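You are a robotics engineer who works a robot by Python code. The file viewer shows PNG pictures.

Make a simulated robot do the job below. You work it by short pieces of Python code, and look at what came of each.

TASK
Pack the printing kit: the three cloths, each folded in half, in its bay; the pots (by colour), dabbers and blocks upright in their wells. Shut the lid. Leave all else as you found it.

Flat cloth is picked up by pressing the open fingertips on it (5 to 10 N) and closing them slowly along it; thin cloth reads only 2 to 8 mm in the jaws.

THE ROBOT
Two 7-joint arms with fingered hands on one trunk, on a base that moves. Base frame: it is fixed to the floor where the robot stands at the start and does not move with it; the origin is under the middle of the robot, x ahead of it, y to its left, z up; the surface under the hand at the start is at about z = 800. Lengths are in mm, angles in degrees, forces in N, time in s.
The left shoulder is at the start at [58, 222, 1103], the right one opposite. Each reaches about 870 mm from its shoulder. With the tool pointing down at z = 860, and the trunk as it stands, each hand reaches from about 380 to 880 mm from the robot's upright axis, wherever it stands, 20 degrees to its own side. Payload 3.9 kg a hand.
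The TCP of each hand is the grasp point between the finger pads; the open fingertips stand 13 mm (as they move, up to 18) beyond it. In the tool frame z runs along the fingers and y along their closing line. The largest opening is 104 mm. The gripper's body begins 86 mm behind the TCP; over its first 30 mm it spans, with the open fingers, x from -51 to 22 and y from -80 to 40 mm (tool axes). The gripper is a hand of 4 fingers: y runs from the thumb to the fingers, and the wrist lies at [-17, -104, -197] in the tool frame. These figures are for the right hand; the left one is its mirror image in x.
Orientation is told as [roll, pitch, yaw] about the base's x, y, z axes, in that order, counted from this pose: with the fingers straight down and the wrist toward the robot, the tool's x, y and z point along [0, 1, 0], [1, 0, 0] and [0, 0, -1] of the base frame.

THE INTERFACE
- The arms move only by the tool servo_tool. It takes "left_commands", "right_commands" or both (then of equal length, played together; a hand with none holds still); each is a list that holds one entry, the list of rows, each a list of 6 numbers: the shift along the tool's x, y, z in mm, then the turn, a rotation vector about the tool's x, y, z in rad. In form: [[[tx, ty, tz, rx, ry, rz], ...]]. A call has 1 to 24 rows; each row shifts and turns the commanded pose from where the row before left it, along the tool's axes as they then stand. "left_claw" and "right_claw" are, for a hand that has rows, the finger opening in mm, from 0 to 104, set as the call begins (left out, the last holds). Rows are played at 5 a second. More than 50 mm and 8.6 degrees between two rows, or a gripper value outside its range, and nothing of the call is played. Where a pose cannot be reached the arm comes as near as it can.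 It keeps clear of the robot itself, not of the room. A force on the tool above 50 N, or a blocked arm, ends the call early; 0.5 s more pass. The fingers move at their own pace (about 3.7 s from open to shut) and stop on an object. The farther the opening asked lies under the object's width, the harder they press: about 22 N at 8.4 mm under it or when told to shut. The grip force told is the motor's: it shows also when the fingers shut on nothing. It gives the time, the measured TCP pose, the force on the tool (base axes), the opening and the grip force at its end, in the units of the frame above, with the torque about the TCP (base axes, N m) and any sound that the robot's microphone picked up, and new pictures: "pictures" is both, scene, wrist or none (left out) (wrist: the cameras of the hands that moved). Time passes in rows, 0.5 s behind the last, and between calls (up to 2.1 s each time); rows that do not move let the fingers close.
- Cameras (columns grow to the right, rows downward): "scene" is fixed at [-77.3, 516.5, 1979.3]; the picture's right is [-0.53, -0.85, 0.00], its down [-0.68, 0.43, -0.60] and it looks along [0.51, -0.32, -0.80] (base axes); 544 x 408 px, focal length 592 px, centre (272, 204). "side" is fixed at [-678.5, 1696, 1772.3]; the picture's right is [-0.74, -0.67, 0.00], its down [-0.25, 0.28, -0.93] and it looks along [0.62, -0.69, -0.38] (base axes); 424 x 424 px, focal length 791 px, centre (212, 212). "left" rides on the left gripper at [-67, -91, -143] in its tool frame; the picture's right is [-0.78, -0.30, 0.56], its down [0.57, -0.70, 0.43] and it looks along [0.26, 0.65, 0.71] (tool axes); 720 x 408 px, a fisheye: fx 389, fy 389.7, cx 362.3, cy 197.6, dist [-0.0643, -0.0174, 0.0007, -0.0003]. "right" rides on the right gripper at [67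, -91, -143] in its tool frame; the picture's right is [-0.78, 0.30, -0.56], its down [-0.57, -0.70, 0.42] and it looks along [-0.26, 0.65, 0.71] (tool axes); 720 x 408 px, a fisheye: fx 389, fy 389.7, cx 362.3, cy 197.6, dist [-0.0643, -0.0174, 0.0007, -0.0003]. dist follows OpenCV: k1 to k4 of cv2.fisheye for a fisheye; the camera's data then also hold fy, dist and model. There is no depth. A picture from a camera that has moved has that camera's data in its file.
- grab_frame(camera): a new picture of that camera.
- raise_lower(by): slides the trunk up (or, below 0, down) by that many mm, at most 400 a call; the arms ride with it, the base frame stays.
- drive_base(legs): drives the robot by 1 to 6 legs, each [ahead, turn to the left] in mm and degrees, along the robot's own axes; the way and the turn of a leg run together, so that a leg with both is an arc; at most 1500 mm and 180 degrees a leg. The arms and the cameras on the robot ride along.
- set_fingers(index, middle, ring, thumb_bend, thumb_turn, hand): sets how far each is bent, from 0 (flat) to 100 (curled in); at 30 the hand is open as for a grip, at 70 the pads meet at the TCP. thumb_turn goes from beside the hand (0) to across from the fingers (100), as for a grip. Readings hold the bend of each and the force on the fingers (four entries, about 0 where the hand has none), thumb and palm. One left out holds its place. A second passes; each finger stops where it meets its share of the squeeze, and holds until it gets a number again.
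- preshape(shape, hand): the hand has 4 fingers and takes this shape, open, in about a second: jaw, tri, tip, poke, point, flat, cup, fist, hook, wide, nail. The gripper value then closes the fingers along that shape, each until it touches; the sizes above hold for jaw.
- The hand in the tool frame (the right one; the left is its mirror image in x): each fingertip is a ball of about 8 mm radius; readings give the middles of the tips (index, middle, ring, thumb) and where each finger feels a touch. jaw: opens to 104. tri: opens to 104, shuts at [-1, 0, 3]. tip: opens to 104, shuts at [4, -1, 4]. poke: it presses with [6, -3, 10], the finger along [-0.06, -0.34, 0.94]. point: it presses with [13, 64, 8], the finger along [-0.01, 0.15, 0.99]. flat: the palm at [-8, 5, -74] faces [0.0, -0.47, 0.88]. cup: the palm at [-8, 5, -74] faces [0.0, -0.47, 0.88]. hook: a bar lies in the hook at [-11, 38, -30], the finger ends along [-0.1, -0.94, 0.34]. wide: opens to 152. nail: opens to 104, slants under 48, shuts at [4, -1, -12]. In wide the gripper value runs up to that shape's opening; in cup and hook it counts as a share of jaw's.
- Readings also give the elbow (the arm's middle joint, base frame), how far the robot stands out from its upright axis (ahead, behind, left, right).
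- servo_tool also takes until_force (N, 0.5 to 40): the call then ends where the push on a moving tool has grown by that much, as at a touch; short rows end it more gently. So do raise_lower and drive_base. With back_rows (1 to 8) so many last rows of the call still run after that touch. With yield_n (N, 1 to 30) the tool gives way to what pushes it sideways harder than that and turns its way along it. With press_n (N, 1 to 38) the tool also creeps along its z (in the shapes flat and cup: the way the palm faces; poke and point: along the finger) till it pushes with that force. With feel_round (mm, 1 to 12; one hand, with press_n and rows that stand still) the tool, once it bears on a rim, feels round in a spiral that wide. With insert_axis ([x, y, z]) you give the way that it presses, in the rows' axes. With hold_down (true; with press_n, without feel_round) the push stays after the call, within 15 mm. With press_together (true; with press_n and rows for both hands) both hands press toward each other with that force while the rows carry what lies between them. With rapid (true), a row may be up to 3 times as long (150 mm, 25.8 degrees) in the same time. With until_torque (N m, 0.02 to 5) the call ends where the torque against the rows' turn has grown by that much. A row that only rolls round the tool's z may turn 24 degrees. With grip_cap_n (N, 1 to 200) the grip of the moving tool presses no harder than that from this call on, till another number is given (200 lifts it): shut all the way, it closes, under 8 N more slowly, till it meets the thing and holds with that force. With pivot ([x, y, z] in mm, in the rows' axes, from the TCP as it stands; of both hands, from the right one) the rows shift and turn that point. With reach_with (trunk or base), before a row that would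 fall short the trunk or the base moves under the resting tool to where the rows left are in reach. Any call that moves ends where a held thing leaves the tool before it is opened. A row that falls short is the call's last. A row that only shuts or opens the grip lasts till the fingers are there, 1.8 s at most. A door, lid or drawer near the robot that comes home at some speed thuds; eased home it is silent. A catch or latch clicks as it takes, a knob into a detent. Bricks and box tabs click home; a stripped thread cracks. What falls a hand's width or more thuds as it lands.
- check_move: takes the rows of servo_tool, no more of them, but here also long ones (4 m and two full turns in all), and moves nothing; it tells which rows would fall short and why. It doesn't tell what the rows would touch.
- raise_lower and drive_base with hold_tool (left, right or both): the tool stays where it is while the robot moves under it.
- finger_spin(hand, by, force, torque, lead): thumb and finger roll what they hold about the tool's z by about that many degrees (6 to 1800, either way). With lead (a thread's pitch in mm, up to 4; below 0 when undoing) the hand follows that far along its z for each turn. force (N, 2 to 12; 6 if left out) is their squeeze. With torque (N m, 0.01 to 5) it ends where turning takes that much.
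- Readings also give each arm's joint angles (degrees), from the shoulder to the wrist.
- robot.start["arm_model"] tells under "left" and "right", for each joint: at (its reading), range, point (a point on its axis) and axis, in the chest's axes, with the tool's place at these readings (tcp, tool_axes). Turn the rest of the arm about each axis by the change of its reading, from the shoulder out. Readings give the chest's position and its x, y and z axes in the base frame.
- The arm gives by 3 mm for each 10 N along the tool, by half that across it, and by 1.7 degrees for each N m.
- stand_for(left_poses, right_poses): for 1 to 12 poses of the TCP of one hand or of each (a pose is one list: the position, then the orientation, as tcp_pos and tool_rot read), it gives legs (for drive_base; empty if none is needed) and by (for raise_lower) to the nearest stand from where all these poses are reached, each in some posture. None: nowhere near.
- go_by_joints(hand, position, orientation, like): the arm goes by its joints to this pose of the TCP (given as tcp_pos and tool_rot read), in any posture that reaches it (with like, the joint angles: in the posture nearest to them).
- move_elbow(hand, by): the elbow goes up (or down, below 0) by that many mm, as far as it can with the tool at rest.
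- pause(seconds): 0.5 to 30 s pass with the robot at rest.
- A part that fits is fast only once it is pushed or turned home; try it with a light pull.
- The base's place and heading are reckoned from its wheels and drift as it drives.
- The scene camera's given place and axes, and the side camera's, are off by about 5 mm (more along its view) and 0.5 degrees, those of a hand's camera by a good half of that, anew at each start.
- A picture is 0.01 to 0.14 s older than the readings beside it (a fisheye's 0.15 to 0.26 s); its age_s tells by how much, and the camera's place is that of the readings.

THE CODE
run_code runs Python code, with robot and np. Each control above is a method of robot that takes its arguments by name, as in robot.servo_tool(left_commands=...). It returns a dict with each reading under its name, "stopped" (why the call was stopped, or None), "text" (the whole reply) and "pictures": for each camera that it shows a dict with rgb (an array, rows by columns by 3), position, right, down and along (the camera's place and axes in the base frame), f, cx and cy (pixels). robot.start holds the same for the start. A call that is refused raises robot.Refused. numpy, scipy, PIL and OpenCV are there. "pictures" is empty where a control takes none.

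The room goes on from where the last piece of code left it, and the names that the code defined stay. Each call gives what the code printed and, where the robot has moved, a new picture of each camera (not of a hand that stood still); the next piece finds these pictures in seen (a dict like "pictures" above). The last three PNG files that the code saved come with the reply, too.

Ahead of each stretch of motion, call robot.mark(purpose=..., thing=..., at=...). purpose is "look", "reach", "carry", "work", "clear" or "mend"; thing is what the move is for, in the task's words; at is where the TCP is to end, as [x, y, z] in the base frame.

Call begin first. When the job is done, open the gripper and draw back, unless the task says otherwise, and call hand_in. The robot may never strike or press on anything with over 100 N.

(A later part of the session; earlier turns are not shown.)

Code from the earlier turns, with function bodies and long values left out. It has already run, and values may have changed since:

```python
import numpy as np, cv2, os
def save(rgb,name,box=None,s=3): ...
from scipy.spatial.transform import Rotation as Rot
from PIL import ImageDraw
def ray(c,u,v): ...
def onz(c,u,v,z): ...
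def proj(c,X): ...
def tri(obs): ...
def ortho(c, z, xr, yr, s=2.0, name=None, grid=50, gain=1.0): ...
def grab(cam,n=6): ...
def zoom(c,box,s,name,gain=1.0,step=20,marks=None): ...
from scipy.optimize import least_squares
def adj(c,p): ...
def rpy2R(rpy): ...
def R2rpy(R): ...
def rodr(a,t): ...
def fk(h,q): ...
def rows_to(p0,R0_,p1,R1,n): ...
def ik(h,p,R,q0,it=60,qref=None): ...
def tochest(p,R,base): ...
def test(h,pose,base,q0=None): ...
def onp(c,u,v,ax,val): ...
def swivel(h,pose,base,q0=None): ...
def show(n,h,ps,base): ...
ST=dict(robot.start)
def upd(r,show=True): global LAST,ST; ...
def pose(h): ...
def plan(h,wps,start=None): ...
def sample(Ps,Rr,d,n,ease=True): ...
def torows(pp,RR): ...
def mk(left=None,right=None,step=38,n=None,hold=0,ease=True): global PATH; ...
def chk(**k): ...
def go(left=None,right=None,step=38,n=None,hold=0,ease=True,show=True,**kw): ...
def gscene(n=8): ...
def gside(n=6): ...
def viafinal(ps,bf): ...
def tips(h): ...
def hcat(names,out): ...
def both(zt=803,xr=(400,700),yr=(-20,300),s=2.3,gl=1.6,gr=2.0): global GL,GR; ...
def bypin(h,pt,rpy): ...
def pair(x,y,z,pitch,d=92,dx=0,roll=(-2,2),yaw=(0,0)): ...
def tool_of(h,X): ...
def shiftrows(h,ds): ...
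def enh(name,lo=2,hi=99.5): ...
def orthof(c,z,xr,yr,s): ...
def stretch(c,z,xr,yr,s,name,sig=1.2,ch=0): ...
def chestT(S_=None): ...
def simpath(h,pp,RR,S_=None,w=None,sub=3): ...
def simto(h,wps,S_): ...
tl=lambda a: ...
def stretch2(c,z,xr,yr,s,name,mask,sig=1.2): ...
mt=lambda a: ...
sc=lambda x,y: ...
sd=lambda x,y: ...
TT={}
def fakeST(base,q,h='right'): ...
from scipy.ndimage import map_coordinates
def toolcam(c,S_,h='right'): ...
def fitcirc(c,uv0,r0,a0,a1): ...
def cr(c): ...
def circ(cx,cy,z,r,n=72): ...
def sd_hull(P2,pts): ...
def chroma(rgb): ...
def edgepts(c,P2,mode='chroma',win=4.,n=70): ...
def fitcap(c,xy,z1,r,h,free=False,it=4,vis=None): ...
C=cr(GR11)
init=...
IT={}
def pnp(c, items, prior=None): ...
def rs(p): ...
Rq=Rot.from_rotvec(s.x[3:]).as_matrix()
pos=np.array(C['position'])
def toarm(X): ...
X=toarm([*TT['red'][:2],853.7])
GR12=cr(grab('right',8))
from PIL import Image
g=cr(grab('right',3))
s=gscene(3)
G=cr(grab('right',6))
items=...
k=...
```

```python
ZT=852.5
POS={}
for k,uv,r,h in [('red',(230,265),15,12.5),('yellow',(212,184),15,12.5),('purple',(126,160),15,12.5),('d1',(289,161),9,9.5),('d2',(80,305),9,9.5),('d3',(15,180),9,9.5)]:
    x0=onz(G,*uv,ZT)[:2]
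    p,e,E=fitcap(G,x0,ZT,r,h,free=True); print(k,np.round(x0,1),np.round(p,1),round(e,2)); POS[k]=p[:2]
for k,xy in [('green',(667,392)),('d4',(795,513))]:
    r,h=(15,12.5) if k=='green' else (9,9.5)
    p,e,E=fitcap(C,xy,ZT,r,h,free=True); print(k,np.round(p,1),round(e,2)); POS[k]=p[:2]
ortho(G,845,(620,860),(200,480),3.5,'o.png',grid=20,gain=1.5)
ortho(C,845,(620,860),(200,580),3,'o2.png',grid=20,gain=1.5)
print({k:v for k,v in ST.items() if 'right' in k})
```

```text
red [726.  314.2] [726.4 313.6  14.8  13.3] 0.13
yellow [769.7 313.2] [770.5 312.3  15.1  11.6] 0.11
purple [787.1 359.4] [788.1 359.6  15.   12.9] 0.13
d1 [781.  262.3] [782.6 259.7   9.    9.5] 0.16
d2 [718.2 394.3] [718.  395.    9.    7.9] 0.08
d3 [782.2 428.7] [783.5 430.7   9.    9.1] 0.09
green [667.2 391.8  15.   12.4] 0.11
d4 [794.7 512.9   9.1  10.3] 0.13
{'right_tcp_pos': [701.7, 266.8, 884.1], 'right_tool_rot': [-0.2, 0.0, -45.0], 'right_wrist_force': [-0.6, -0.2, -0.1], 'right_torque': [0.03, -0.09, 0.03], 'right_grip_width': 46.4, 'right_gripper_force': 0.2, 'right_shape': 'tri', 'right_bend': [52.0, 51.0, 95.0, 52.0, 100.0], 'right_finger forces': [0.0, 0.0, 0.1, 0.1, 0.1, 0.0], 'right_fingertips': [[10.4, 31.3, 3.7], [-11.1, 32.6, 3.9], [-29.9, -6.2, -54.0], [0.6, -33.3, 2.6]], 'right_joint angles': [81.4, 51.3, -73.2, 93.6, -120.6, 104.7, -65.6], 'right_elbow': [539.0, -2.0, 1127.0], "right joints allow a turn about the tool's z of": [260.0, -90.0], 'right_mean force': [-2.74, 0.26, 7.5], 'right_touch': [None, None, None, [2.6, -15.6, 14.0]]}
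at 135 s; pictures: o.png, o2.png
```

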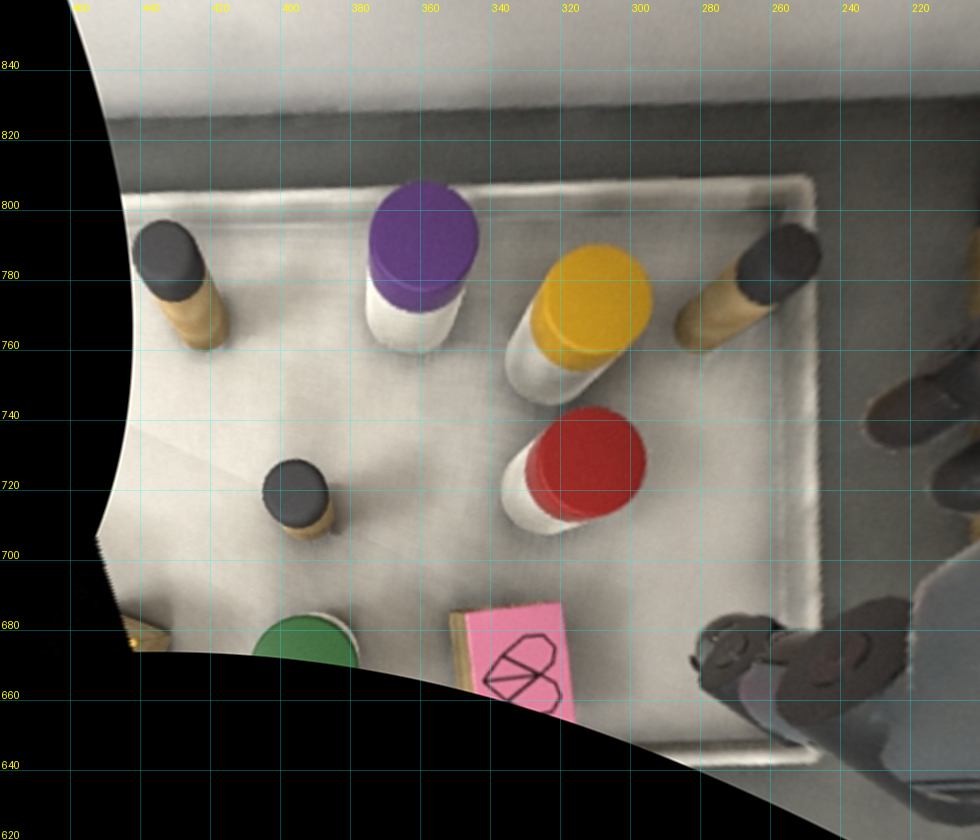

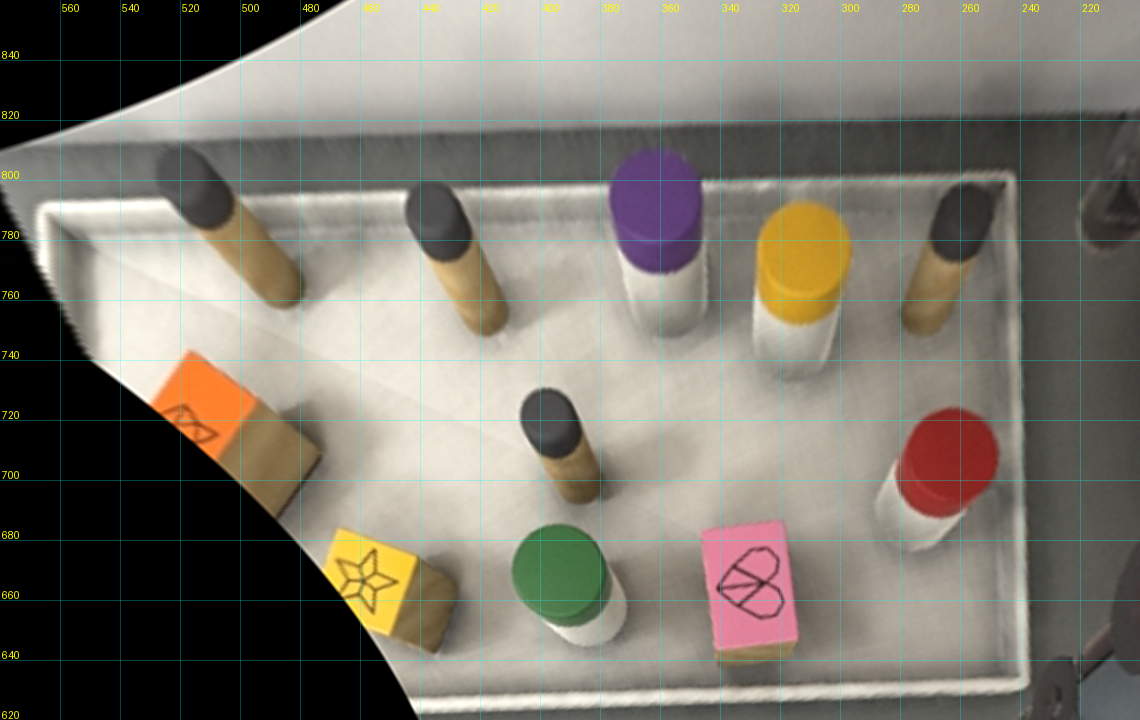

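```python
def showsim(wps,S_=None,every=6):
    o=simto('right',wps,S_ or ST)
    for i in list(range(0,len(o),every))+[len(o)-1]:
        q,ep,er,pts,wend=o[i]; print(np.round(q),round(ep,1),round(er,3),'elb',np.round(pts[3]),'fe',np.round(wend))
    return o
o=showsim([[726,313,880,0,0,-70],[726,313,847,0,0,-70]])
print()
o=showsim([[726,313,880,0,0,-70],[726,313,847,0,0,-70],[726,313,905,0,0,-70],[740,60,910,0,0,-55],[785,-160,900,0,0,-45],[785,-160,848,0,0,-45]],every=3)
print(robot.start['arm_model']['right'])
```

```text
[  82.   50.  -73.   92. -121.  105.  -65.] 0.0 0.001 elb [ 540.    4. 1126.] fe [ 669.  320. 1114.]
[  84.   36.  -72.   72. -120.  112.  -56.] 0.0 0.003 elb [ 548.   74. 1114.] fe [ 711.  374. 1109.]
[  83.   32.  -76.   65. -118.  110.  -50.] 0.0 0.0 elb [ 547.   92. 1101.] fe [ 724.  383. 1072.]

[  82.   47.  -73.   88. -120.  107.  -63.] 0.1 0.009 elb [ 544.   20. 1123.] fe [ 679.  335. 1114.]
[  90.   35.  -78.   66. -111.  112.  -51.] 0.1 0.028 elb [ 547.   90. 1141.] fe [ 724.  382. 1130.]
[  83.   77.  -80.   99. -114.   97.  -71.] 0.0 0.001 elb [ 480. -108. 1171.] fe [ 709.  145. 1141.]
[  74.  102.  -83.   86. -109.   64. -110.] 0.0 0.001 elb [ 381. -183. 1184.] fe [ 716. -136. 1134.]
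[  69.   99.  -86.   84. -110.   56. -107.] 0.2 0.015 elb [ 392. -181. 1171.] fe [ 719. -144. 1080.]
{'at': [81.12, 40.83, -48.26, 95.96, -123.32, 96.51, -118.19], 'range': [[-66.0, 170.0], [-23.0, 147.0], [-147.0, 147.0], [2.0, 144.0], [-164.0, 164.0], [-115.0, 115.0], [-172.0, 172.0]], 'point': [[69.9, -153.7, 0.1], [90.1, -218.1, 16.7], [168.7, -254.9, 15.2], [363.7, -316.1, 23.3], [424.7, -230.8, 65.7], [451.4, 0.8, 121.8], [484.5, 1.4, 77.9]], 'axis': [[0.0, -0.9554, 0.2954], [-0.1542, -0.2919, -0.944], [0.9051, -0.4249, -0.0165], [-0.1488, -0.3527, 0.9238], [0.3021, 0.8733, 0.3821], [-0.705, 0.4745, -0.527], [0.6032, 0.0105, -0.7975]], 'slides': [False, False, False, False, False, False, False], 'tcp': [556.1, 20.0, -74.4], 'tool_axes': [[-0.0043, 0.9999, 0.0099], [1.0, 0.0043, 0.0018], [0.0018, 0.0099, -1.0]], 'P': array([[  69.9, -153.7,    0.1],
       [  90.1, -218.1,   16.7],
       [ 168.7, -254.9,   15.2],
       [ 363.7, -316.1,   23.3],
       [ 424.7, -230.8,   65.7],
       [ 451.4,    0.8,  121.8],
       [ 484.5,    1.4,   77.9]]), 'A': array([[ 0. , -1. ,  0.3],
       [-0.2, -0.3, -0.9],
       [ 0.9, -0.4, -0. ],
       [-0.1, -0.4,  0.9],
       [ 0.3,  0.9,  0.4],
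       [-0.7,  0.5, -0.5],
       [ 0.6,  0. , -0.8]]), 'R': array([[-0.,  1.,  0.],
       [ 1.,  0.,  0.],
       [ 0.,  0., -1.]]), 'lim': array([[ -66.,  170.],
       [ -23.,  147.],
       [-147.,  147.],
       [   2.,  144.],
       [-164.,  164.],
       [-115.,  115.],
       [-172.,  172.]])}
at 135 s; pictures: none, as the robot has not moved
```

```python
def tcp_for(xy,yaw,off=(-1.2,0.6),pitch=0):
    R=rpy2R([0,pitch,yaw]); return np.array(xy)-(R@np.array([off[0],off[1],0]))[:2]
yaw=-67
t=tcp_for(POS['red'],yaw)
if chk(right=[[*t,876,0,0,yaw],[*t,847,0,0,yaw]]):
    robot.mark(purpose='reach',thing='red pot',at=[*t,847])
    go(right=[[*t,876,0,0,yaw]],step=25,right_claw=46)
    G=cr(grab('right',4))
    Image.fromarray(np.clip(G['rgb']*1.3,0,255).astype(np.uint8)).resize((1440,816),Image.LANCZOS).save('r.png')
    for k in ('red','yellow','purple'):
        p,e,E=fitcap(G,POS[k],ZT,15,12.5,free=True); print(k,np.round(p,1),round(e,2))
    print(tips('right'))
```

```text
check: ['every row is in reach']
t 136.5 stopped: None base [115.9, 257.1, 14.6] chest z 1100.9 out [680.0, 240.0, 550.0, 350.0]
  left [446.2, 716.7, 927.3] [-0.2, -0.1, 31.8] F [0.3, 0.2, 0.0] w 21.8 gf 0.1 
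      q [54.5, 126.7, -61.1, 130.1, -97.8, 45.4, -127.8] elb [31.0, 725.9, 1243.0]
  right [726.5, 315.3, 875.7] [0.0, 0.1, -67.0] F [-0.5, -0.6, -0.2] w 45.3 gf 0.0 
      q [91.5, 34.4, -86.2, 66.9, -107.3, 105.5, -50.8] elb [545.9, 94.1, 1147.0]
  >> right joints allow a turn about the tool's z of: [70.0, -110.0]
red [724.9 315.2  14.8  12.5] 0.23
yellow [768.8 313.5  14.7  13.1] 0.14
purple [785.7 360.9  14.8  13.1] 0.15
[[748.3 290.6 871.9]
 [727.8 282.7 870.8]
 [696.6 309.2 929.7]
 [713.8 344.7 872.8]]
at 136 s; pictures: scene, right, side, r.png
```

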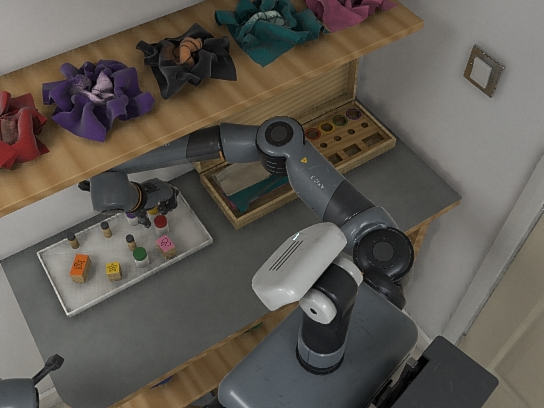

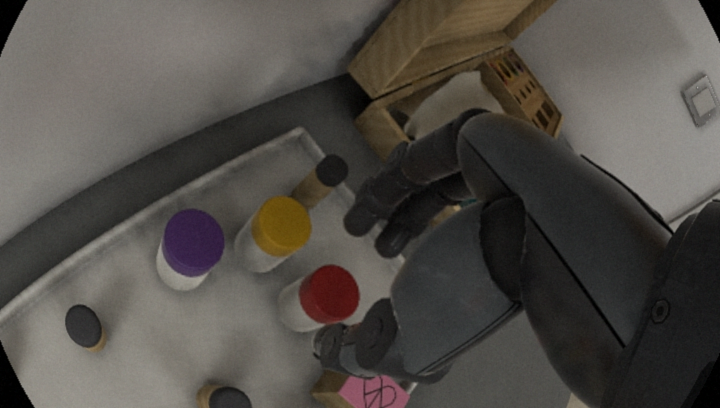

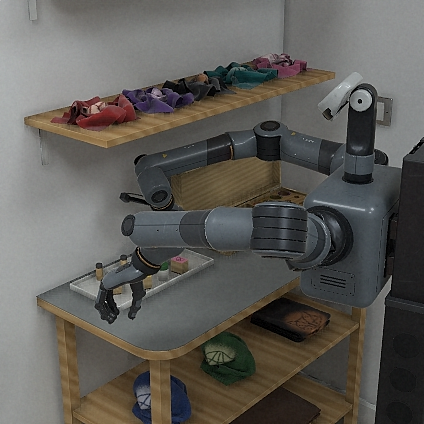

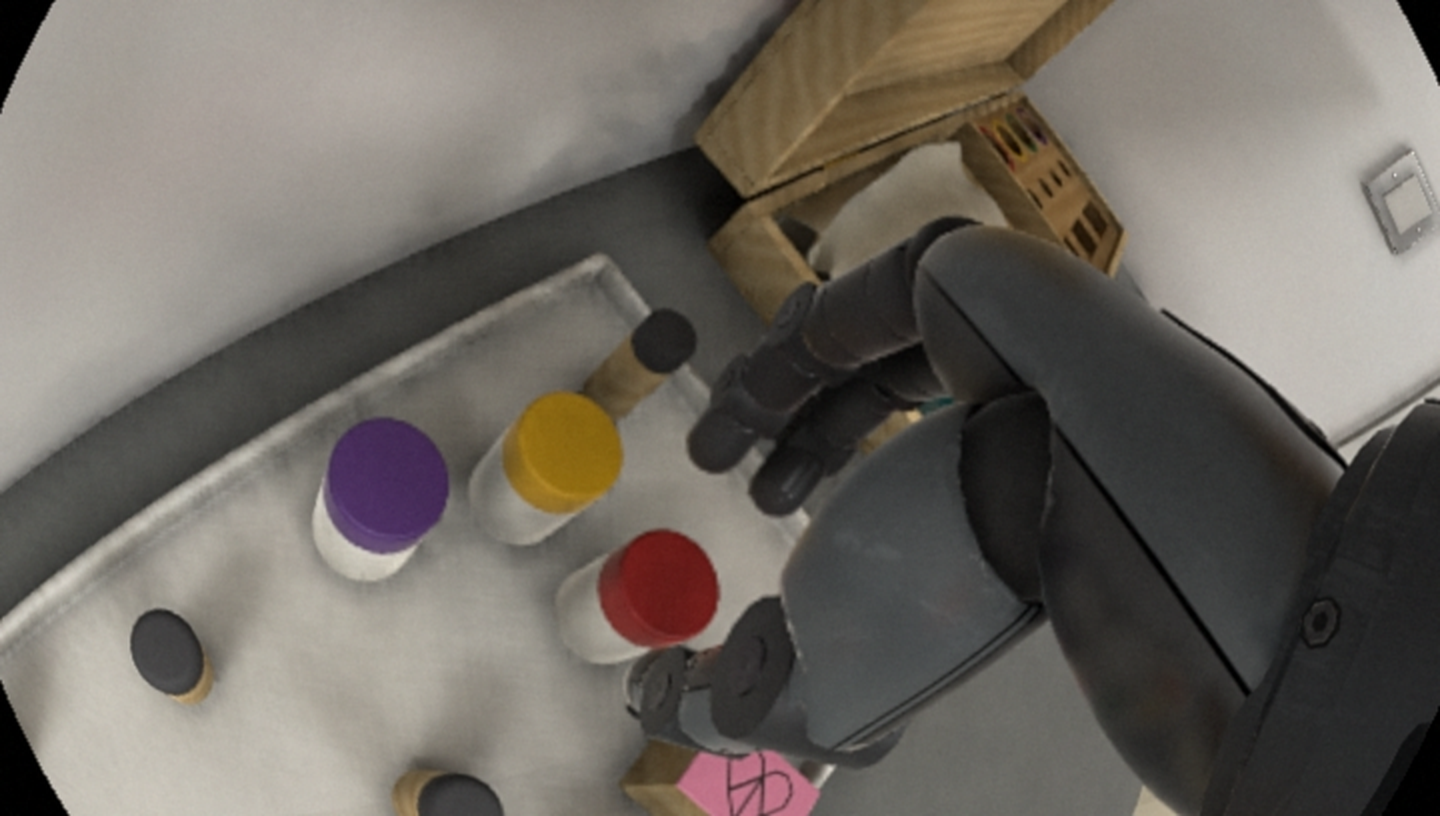

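```python
t=tcp_for((725.7,314.2),yaw)
go(right=[[*t,846,0,0,yaw]],step=12,show=False)
print(ST['right_tcp_pos'],ST['right_wrist_force'])
def still(n=1,show=True,**kw):
    return upd(robot.servo_tool(right_commands=[[[0.]*6]*n],**kw),show)
def rs():
    print('t',ST['time_s'],'tcp',ST['right_tcp_pos'],ST['right_tool_rot'],'F',ST['right_wrist_force'],'T',ST['right_torque'],'w',ST['right_grip_width'],'gf',ST['right_gripper_force'],'\n  ff',ST['right_finger forces'],'tips',ST['right_fingertips'],'\n  touch',LAST.get('right_touch'),'q',ST['right_joint angles'],'elb',ST['right_elbow'],'stopped',LAST.get('stopped'))
    extra=[l for l in LAST['text'].split('\n') if not any(l.startswith(s) for s in('left_','right_','time_s','trunk','robot x','stands','chest','right joints','left joints'))]
    if extra: print('  >>',' | '.join(extra)[:500])
def rv(name='r.png',gain=1.3,n=4,box=None,s=2):
    G=cr(grab('right',n)); im=Image.fromarray(np.clip(G['rgb']*gain,0,255).astype(np.uint8))
    if box: im=im.crop(box)
    im.resize((int(im.width*s),int(im.height*s)),Image.LANCZOS).save(name); return G
still(1,show=False,right_claw=15,grip_cap_n=12); rs()
G=rv()
```

```text
[726.6, 315.0, 846.3] [-0.3, -0.4, 0.1]
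t 138.8 tcp [726.7, 315.1, 846.3] [0.1, 0.1, -67.0] F [0.1, -0.2, -0.1] T [0.03, 0.0, -0.01] w 23.4 gf 8.8 
  ff [2.8, 4.4, 0.1, 0.0, 6.9, 0.0] tips [[7.5, 18.4, 3.4], [-10.8, 18.6, 3.6], [-30.4, -6.4, -59.4], [-0.5, -20.8, 3.3]] 
  touch [[5.9, 11.8, 3.9], [-8.0, 14.3, 3.7], None, [-0.4, -15.4, 2.6]] q [89.2, 33.0, -87.3, 65.8, -108.4, 103.2, -49.8] elb [546.9, 96.9, 1133.0] stopped None
at 139 s; pictures: scene, right, side, r.png
```

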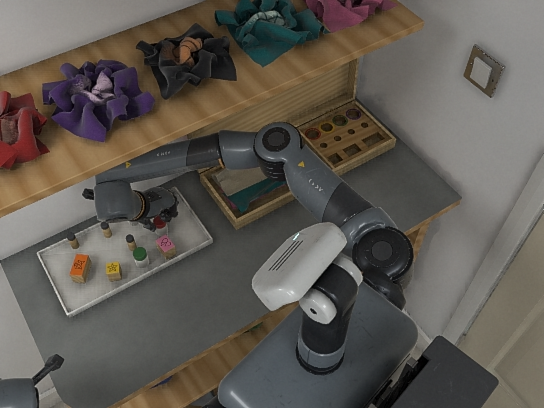

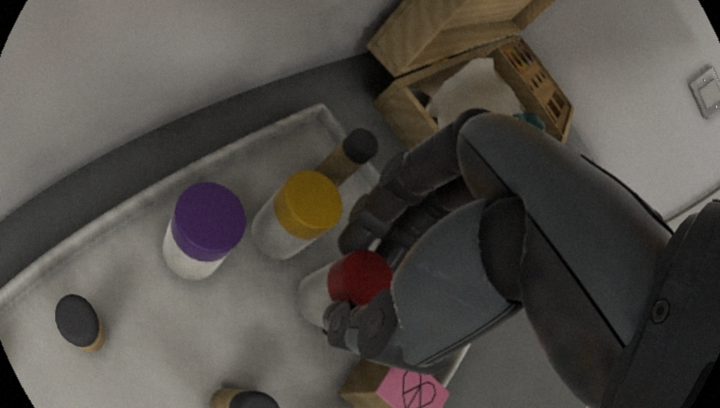

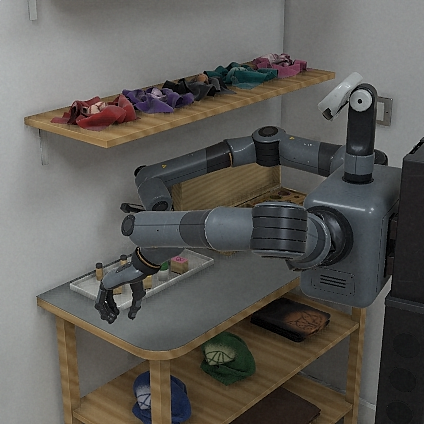

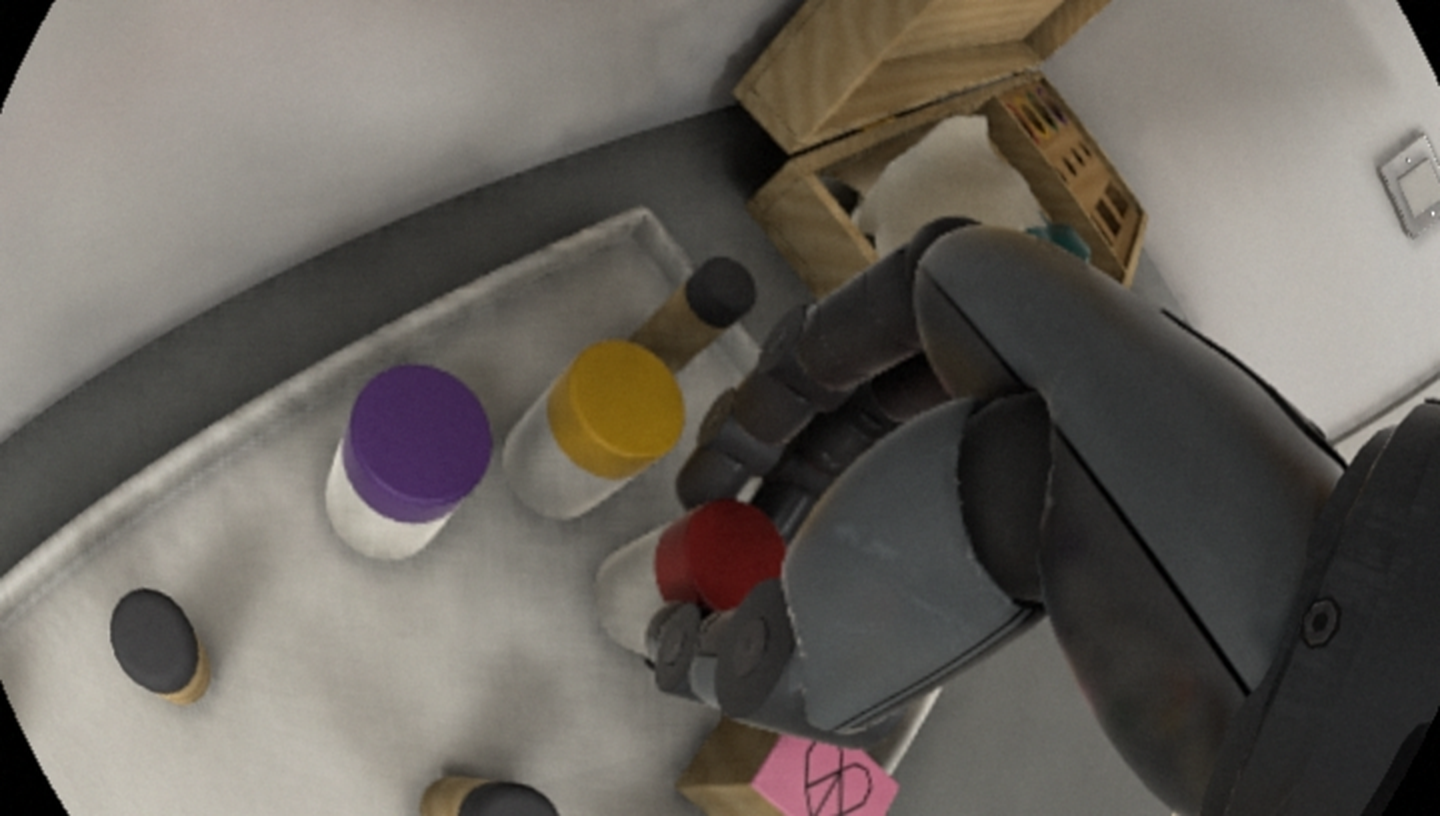

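```python
GH=G
def circ3(P):
    P=np.array(P)[:,:2]; A=2*(P[1:]-P[0]); b=(P[1:]**2).sum(1)-(P[0]**2).sum(); c=np.linalg.solve(A,b); return c,np.linalg.norm(P[0]-c)
tp=np.array(ST['right_fingertips'])[[0,1,3]]
print(circ3(tp),circ3([t_ for t_ in LAST['right_touch'] if t_]))
def toolcam(G):
    p,R=pose('right'); c=dict(G); c['position']=R.T@(np.array(G['position'])-p)
    for k in('right','down','along'): c[k]=R.T@np.array(G[k])
    return c
def drawover(c,polys,box,s,name,gain=1.5,pts=None):
    rgb=np.clip(np.asarray(c['rgb'],float)*gain,0,255).astype(np.uint8)
    im=Image.fromarray(rgb).crop(box); im=im.resize((int(im.width*s),int(im.height*s)),Image.BICUBIC); d=ImageDraw.Draw(im,'RGBA')
    for P in polys:
        uv=(proj(c,np.asarray(P))-box[:2]+.5)*s
        for u,v in uv: d.ellipse([u-1,v-1,u+1,v+1],fill=(0,255,255,255))
    if pts is not None:
        for u,v in (np.asarray(pts)-box[:2]+.5)*s: d.ellipse([u-1.5,v-1.5,u+1.5,v+1.5],fill=(255,0,255,255))
    im.save(name)
CT=toolcam(G); print(CT['position'],CT['along'])
cx,cy=circ3(tp)[0]
drawover(CT,[circ(cx,cy,-5.5,15),circ(cx,cy,7,15),circ(cx,cy,38,15)],(270,210,430,360),6,'a.png')
for k in ('yellow','purple'):
    p,e,E=fitcap(G,POS[k],ZT,15,12.5,free=True); print(k,np.round(p,1),round(e,2))
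zoom(G,(470,20,600,150),7,'b.png',gain=2,step=10)
```

```text
(array([-1.9, -0.1]), np.float64(20.736732460971634)) (array([-3.5, -0.4]), np.float64(15.347399773724575))
[  66.3  -90.2 -142.5] [-0.3  0.7  0.7]
yellow [767.8 312.8  14.8  13. ] 0.27
purple [786.  363.5  17.7  -1.4] 0.78
at 139 s; pictures: a.png, b.png
```

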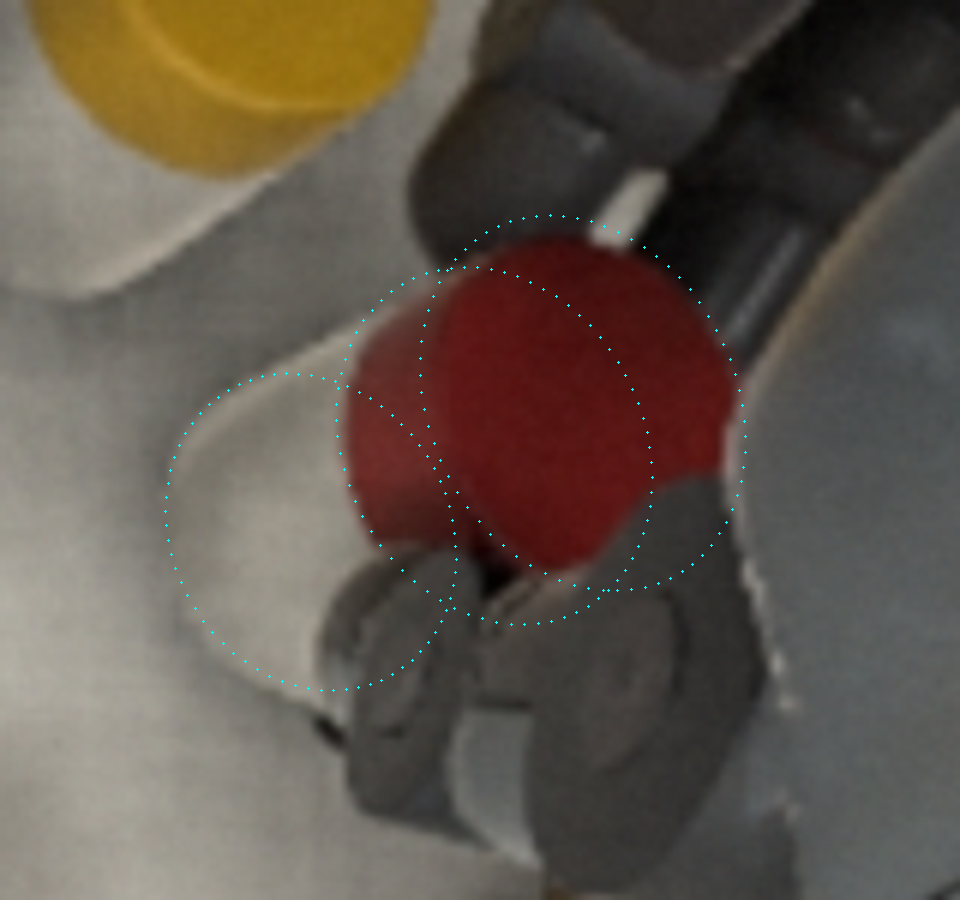

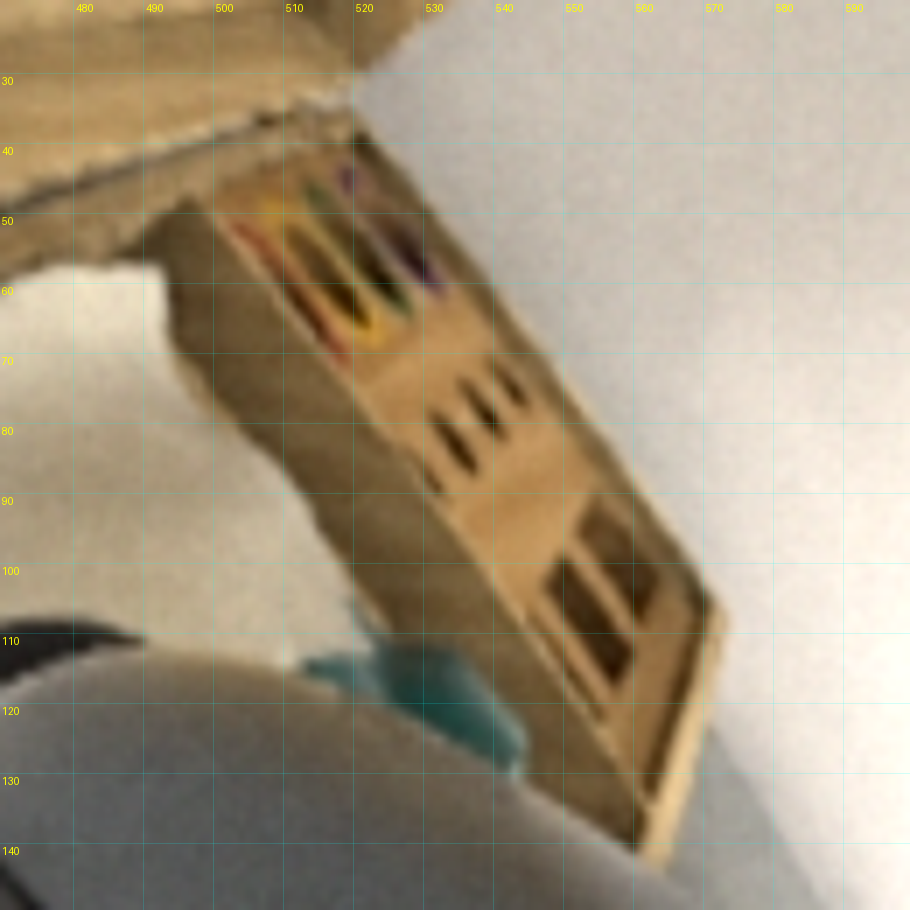

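```python
wps=[[726.7,315,880,0,0,-67],[728,270,906,0,0,-65],[735,60,908,0,0,-57],[757,-150,897,0,0,-50]]
ok=chk(right=wps,step=42)
o=simpath('right',*PATH['right'])
for q,ep,er,pts,wend in o[::6]+o[-1:]: print(np.round(q),round(ep,1),'elb',np.round(pts[3]),'fe',np.round(wend))
if ok:
    robot.mark(purpose='carry',thing='red pot',at=[785,-158,846])
    go(right=wps,step=42,show=False); rs()
    G=rv()
```

```text
check: ['every row is in reach']
[  91.   34.  -87.   66. -108.  105.  -50.] 0.0 elb [ 547.   95. 1141.] fe [ 721.  385. 1088.]
[  90.   75.  -88.   98. -111.   95.  -67.] 0.3 elb [ 485.  -97. 1188.] fe [ 709.  158. 1138.]
[  82.  104.  -93.   94. -111.   67. -100.] 0.2 elb [ 371. -186. 1196.] fe [ 698. -110. 1131.]
[  82.  105.  -93.   92. -110.   65. -102.] 0.0 elb [ 368. -187. 1195.] fe [ 698. -126. 1130.]
t 142.1 tcp [756.9, -150.6, 897.0] [-0.3, -0.1, -50.0] F [-0.1, -0.2, -0.5] T [0.02, -0.02, 0.01] w 22.1 gf 8.5 
  ff [2.9, 4.8, 0.0, 0.0, 7.2, 0.0] tips [[8.3, 17.3, 4.1], [-10.3, 18.1, 3.6], [-29.4, -4.9, -62.8], [-0.7, -21.4, 3.6]] 
  touch [[4.6, 11.9, 4.5], [-8.8, 13.9, 4.0], None, [-1.7, -15.0, 3.7]] q [82.4, 104.8, -94.0, 91.9, -110.3, 65.6, -102.6] elb [367.0, -187.0, 1195.0] stopped None
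at 142 s; pictures: scene, right, side, r.png
```

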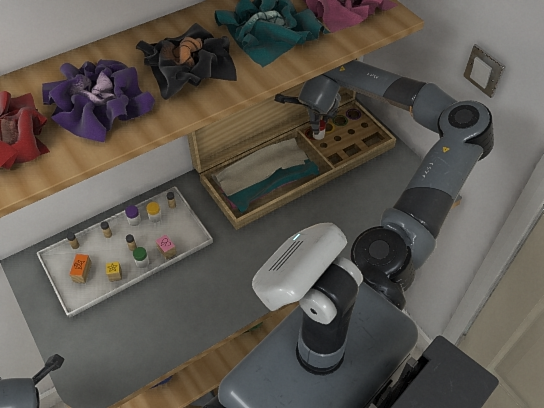

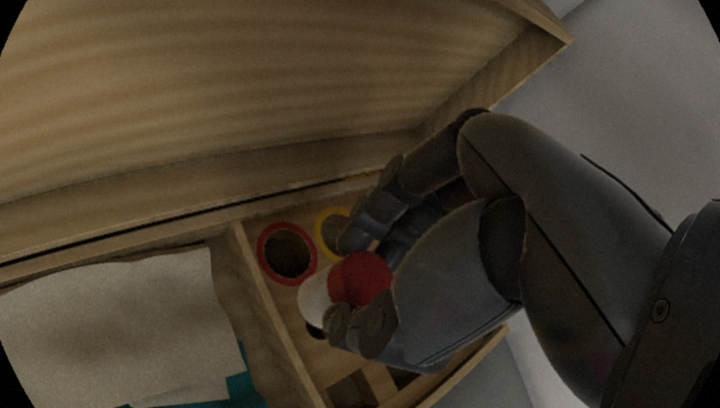

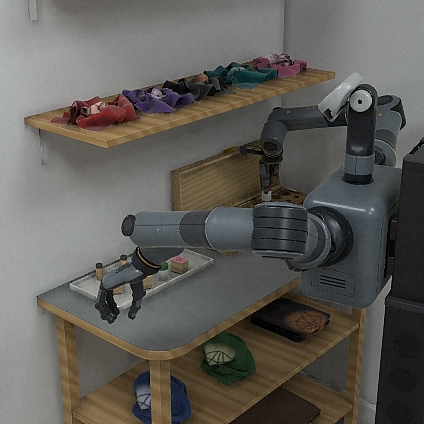

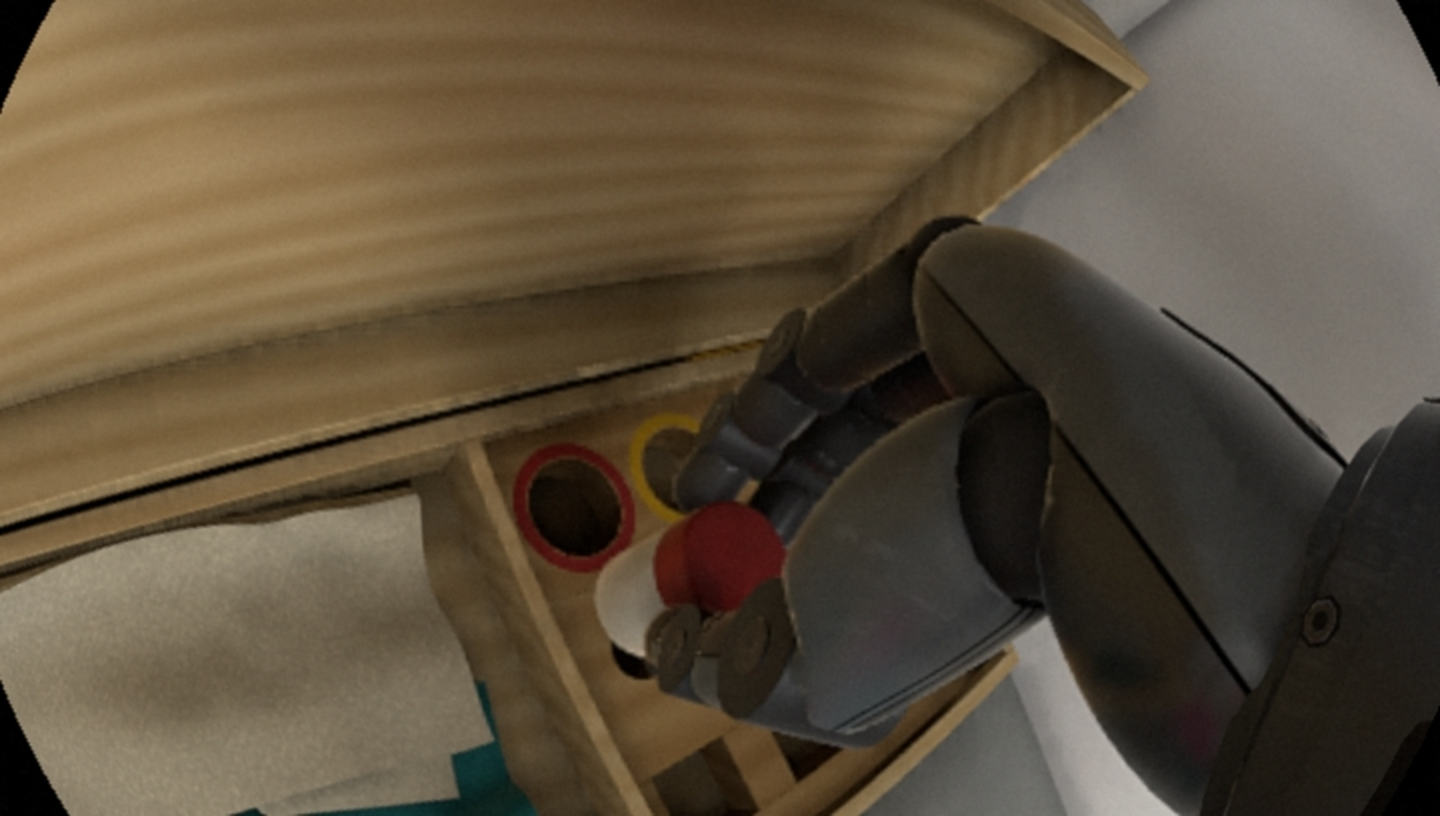

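```python
GW1=cr(grab('right',8)); STW1=dict(ST)
def fitring(c,xy,z,r,vis=None,wins=(4,2.5,2,2),fixr=False):
    p_=np.array([*xy,r],float)
    mod=lambda p:proj(c,circ(p[0],p[1],z,r if fixr else p[2]))
    for k_,w_ in enumerate(wins):
        E,W=edgepts(c,mod(p_),win=w_)
        if vis is not None: E=E[vis(E)]
        s=least_squares(lambda p:sd_hull(mod(p),E),p_,loss='cauchy',f_scale=.5 if k_ else 1.5); p_=s.x
    return p_,float(np.median(np.abs(s.fun))),E
zoom(GW1,(240,190,410,350),6,'a.png',gain=2.2,step=10)
for z in (820,824,828):
    x0=onz(GW1,287,253.5,z)[:2]
    a=fitring(GW1,x0,z,20.5); b=fitring(GW1,x0,z,16.5,wins=(2,2,2))
    x1=onz(GW1,340,233.5,z)[:2]
    c_=fitring(GW1,x1,z,a[0][2],vis=lambda E:E[:,0]<338,fixr=True)
    print(z,np.round(a[0],2),round(a[1],2),np.round(b[0],2),round(b[1],2),np.round(c_[0],1),round(c_[1],2))
ortho(GW1,824,(660,860),(-300,-80),4,'o.png',grid=20,gain=2.2)
```

```text
820 [ 791.9 -165.5   22.4] 0.2 [ 791.8 -165.4   16.7] 0.17 [ 793.8 -213.4   22.4] 0.2
824 [ 791.1 -163.2   22. ] 0.2 [ 791.  -163.    16.4] 0.17 [ 793.  -210.2   22. ] 0.2
828 [ 790.4 -160.8   21.6] 0.2 [ 790.2 -160.7   16.1] 0.17 [ 792.2 -207.    21.6] 0.2
at 142 s; pictures: a.png, o.png
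```

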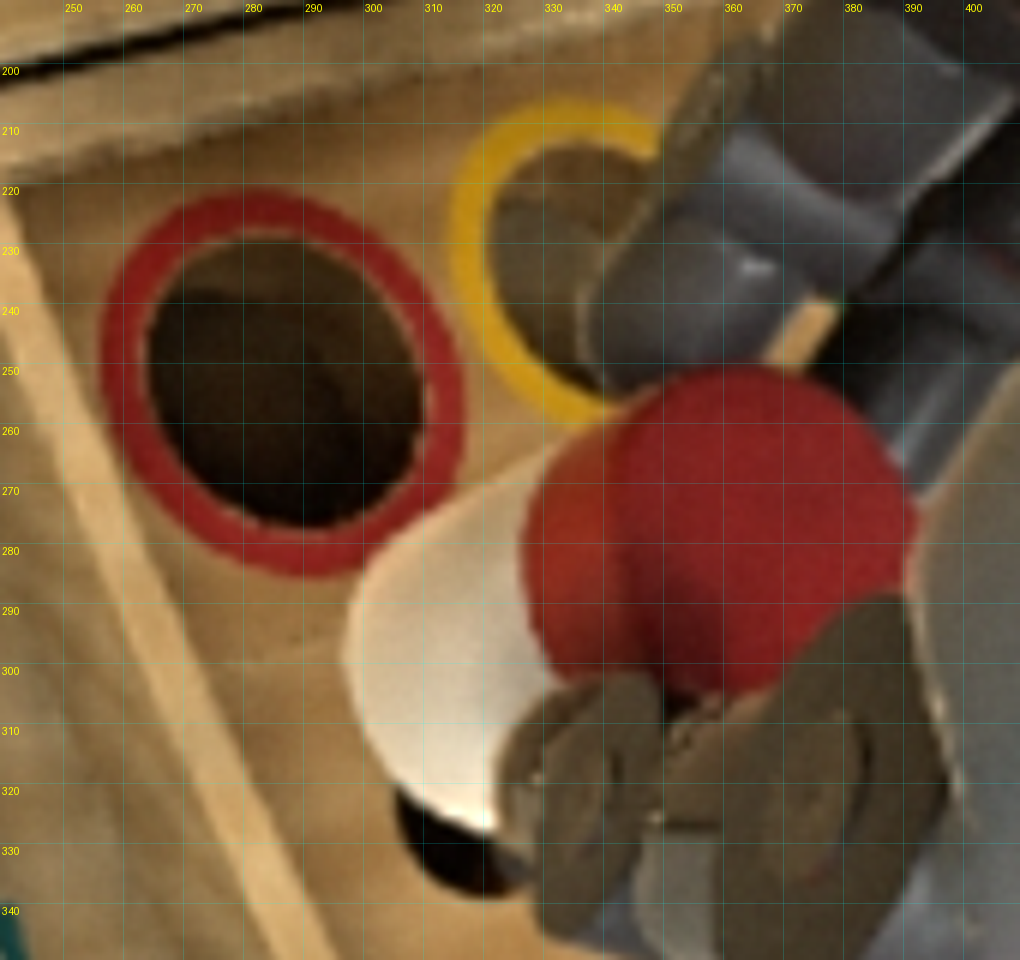

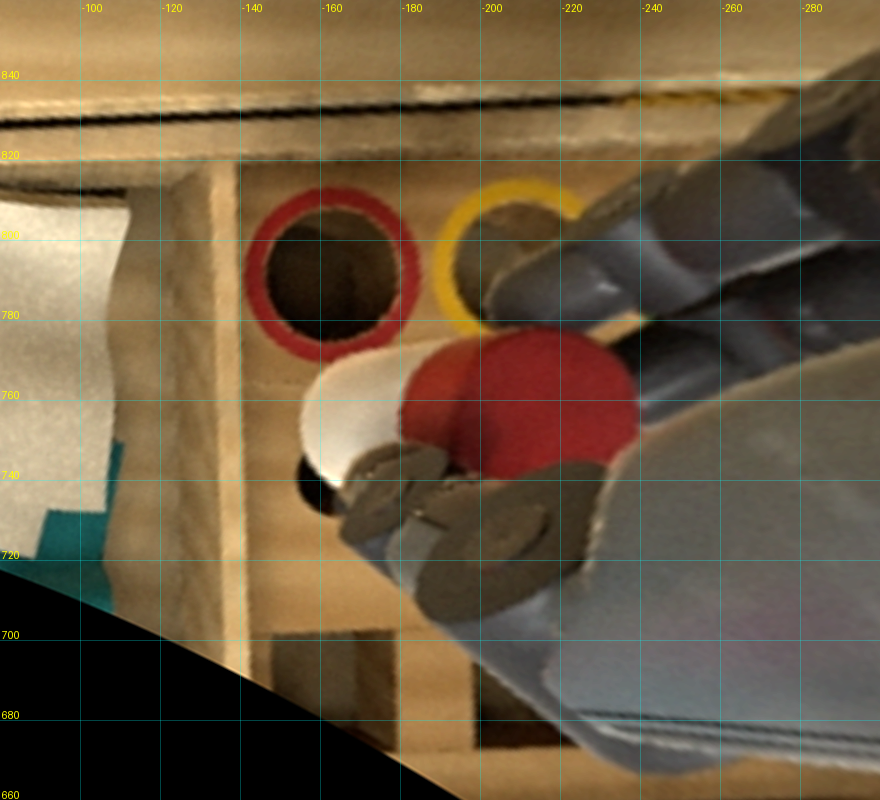

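```python
def edges_along(c,pts,win=2.5,n=40):
    # refine a hand-drawn polyline to the strongest edge
    V=np.array(pts,float); s=np.r_[0,np.cumsum(np.linalg.norm(np.diff(V,axis=0),axis=1))]
    t=np.linspace(0,s[-1],max(4,int(s[-1]/2)))
    from scipy.interpolate import CubicSpline
    cs=CubicSpline(s,V) if len(V)>2 else (lambda t,d=0:(V[0]+np.outer(t/s[-1],V[1]-V[0])) if d==0 else np.tile((V[1]-V[0])/s[-1],(len(t),1)))
    Q=cs(t); Tn=cs(t,1); Tn/=np.linalg.norm(Tn,axis=1)[:,None]; N=np.c_[Tn[:,1],-Tn[:,0]]
    g=np.asarray(c['rgb'],float); rr=np.arange(-win,win+.01,.2); out=[]
    for q,nn in zip(Q,N):
        xy=q+np.outer(rr,nn); pr=np.stack([map_coordinates(g[...,i],[xy[:,1],xy[:,0]],order=1,mode='nearest') for i in range(3)],1)
        pr=cv2.GaussianBlur(pr,(1,0),sigmaX=.01,sigmaY=2.5); d=np.linalg.norm(np.gradient(pr,axis=0),axis=1); i=np.argmax(d)
        if 1<i<len(rr)-2:
            m=slice(max(0,i-4),i+5); w=np.maximum(d[m]-.6*d[i],0); out.append(q+nn*(rr[m]@w/w.sum()))
    return np.array(out)
CT=toolcam(GW1)
Eb=edges_along(GW1,[(330,263.5),(318,270),(306,277.5),(299,287),(296.5,298),(298.5,310),(305,320),(313,326),(320,328.5)])
Et=edges_along(GW1,[(345,256),(353,251.5),(362,250),(374,252.5),(383,259),(389,268),(392,276)])
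Ec=edges_along(GW1,[(333,263.5),(328,271),(326,281),(327,292),(331,301)])
def cylm(p,r):
    x,y,zt,L,ax,ay=p
    top=circ(x,y,zt,r); bot=circ(x+ax*L,y+ay*L,zt+L,r); return top,bot
for r in (14.3,14.6,15):
  for free in (0,1):
    def res(p):
        p=np.r_[p[:4],p[4:]*free]
        top,bot=cylm(p,r); P2=proj(CT,np.vstack([top,bot]))
        return np.r_[sd_hull(P2,np.vstack([Eb,Et])),p[4:]*20]
    s=least_squares(res,[-2,0,-5,43,0,0],loss='cauchy',f_scale=.5); print(r,free,np.round(s.x,2),np.round(s.x[4:],3),np.median(np.abs(s.fun)).round(2))
    if r==14.6 and not free: best=s.x
top,bot=cylm(np.r_[best[:4],0,0],14.6)
drawover(CT,[top,bot],(270,210,430,360),6,'a.png',gain=2,pts=np.vstack([Eb,Et]))
print(circ3(np.array(ST['right_fingertips'])[[0,1,3]]))
```

```text
14.3 0 [  1.6  -8.1 -14.7  40.2   0.    0. ] [0. 0.] 0.19
14.3 1 [  1.7  -8.7 -15.4  39.2   0.   -0. ] [ 0. -0.] 0.18
14.6 0 [  0.2  -6.3 -12.   41.    0.    0. ] [0. 0.] 0.19
14.6 1 [  0.3  -7.  -12.8  40.    0.   -0. ] [ 0. -0.] 0.18
15 0 [-1.6 -4.  -8.4 42.1  0.   0. ] [0. 0.] 0.19
15 1 [-1.5 -4.7 -9.2 41.1  0.  -0. ] [ 0. -0.] 0.18
(array([-1.8, -0.7]), np.float64(20.679748919831372))
at 142 s; pictures: a.png
```

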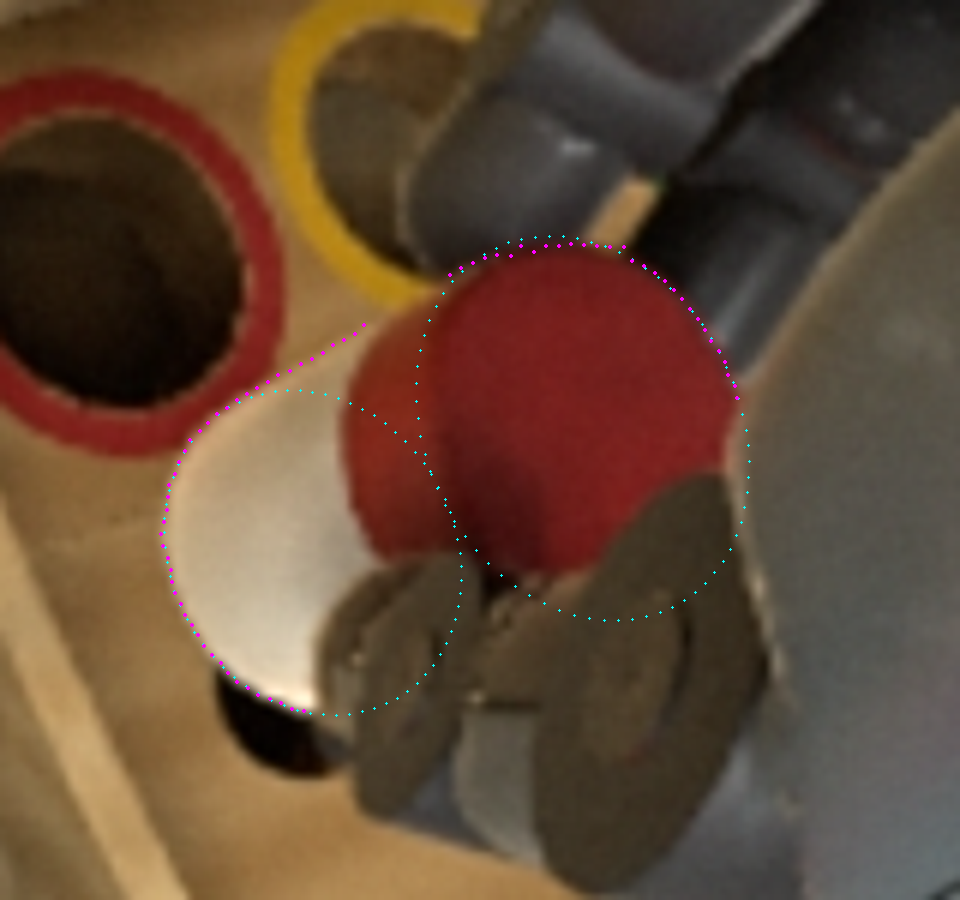

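```python
Et2=edges_along(GW1,[(345,256),(353,251.5),(362,250.5),(374,252.5),(383,259),(389,268),(392,276)])
Ei=edges_along(GW1,[(344,259),(341.5,267),(341,277),(342.5,287),(346,296)],win=2)
def circres(c,P3,E):
    return sd_hull(proj(c,P3),E)
for r1 in (14.5,14.8,15.0):
    def res(p):
        x,y,zt,h,L,r2=p
        return np.r_[circres(CT,circ(x,y,zt,r1),np.vstack([Et2,Ei])),circres(CT,circ(x,y,zt+h,r1),Ec),circres(CT,np.vstack([circ(x,y,zt+h,r2),circ(x,y,zt+L,r2)]),Eb)]
    s=least_squares(res,[-2,0,-5,12,43,15],loss='cauchy',f_scale=.5); print(r1,np.round(s.x,2),np.median(np.abs(s.fun)).round(2))
x,y,zt,h,L,r2=s.x
drawover(CT,[circ(x,y,zt,r1),circ(x,y,zt+h,r1),circ(x,y,zt+L,r2)],(270,210,430,360),6,'a.png',gain=2,pts=np.vstack([Eb,Et2,Ei,Ec]))
zoom(GH,(150,160,350,290),5,'b.png',gain=1.6,step=10)
```

```text
14.5 [ -1.1  -4.8 -10.   12.1  42.   15. ] 0.21
14.8 [-2.4 -3.  -7.2 12.3 42.9 15.3] 0.21
15.0 [-3.4 -1.8 -5.4 12.5 43.5 15.5] 0.21
at 142 s; pictures: a.png, b.png
```

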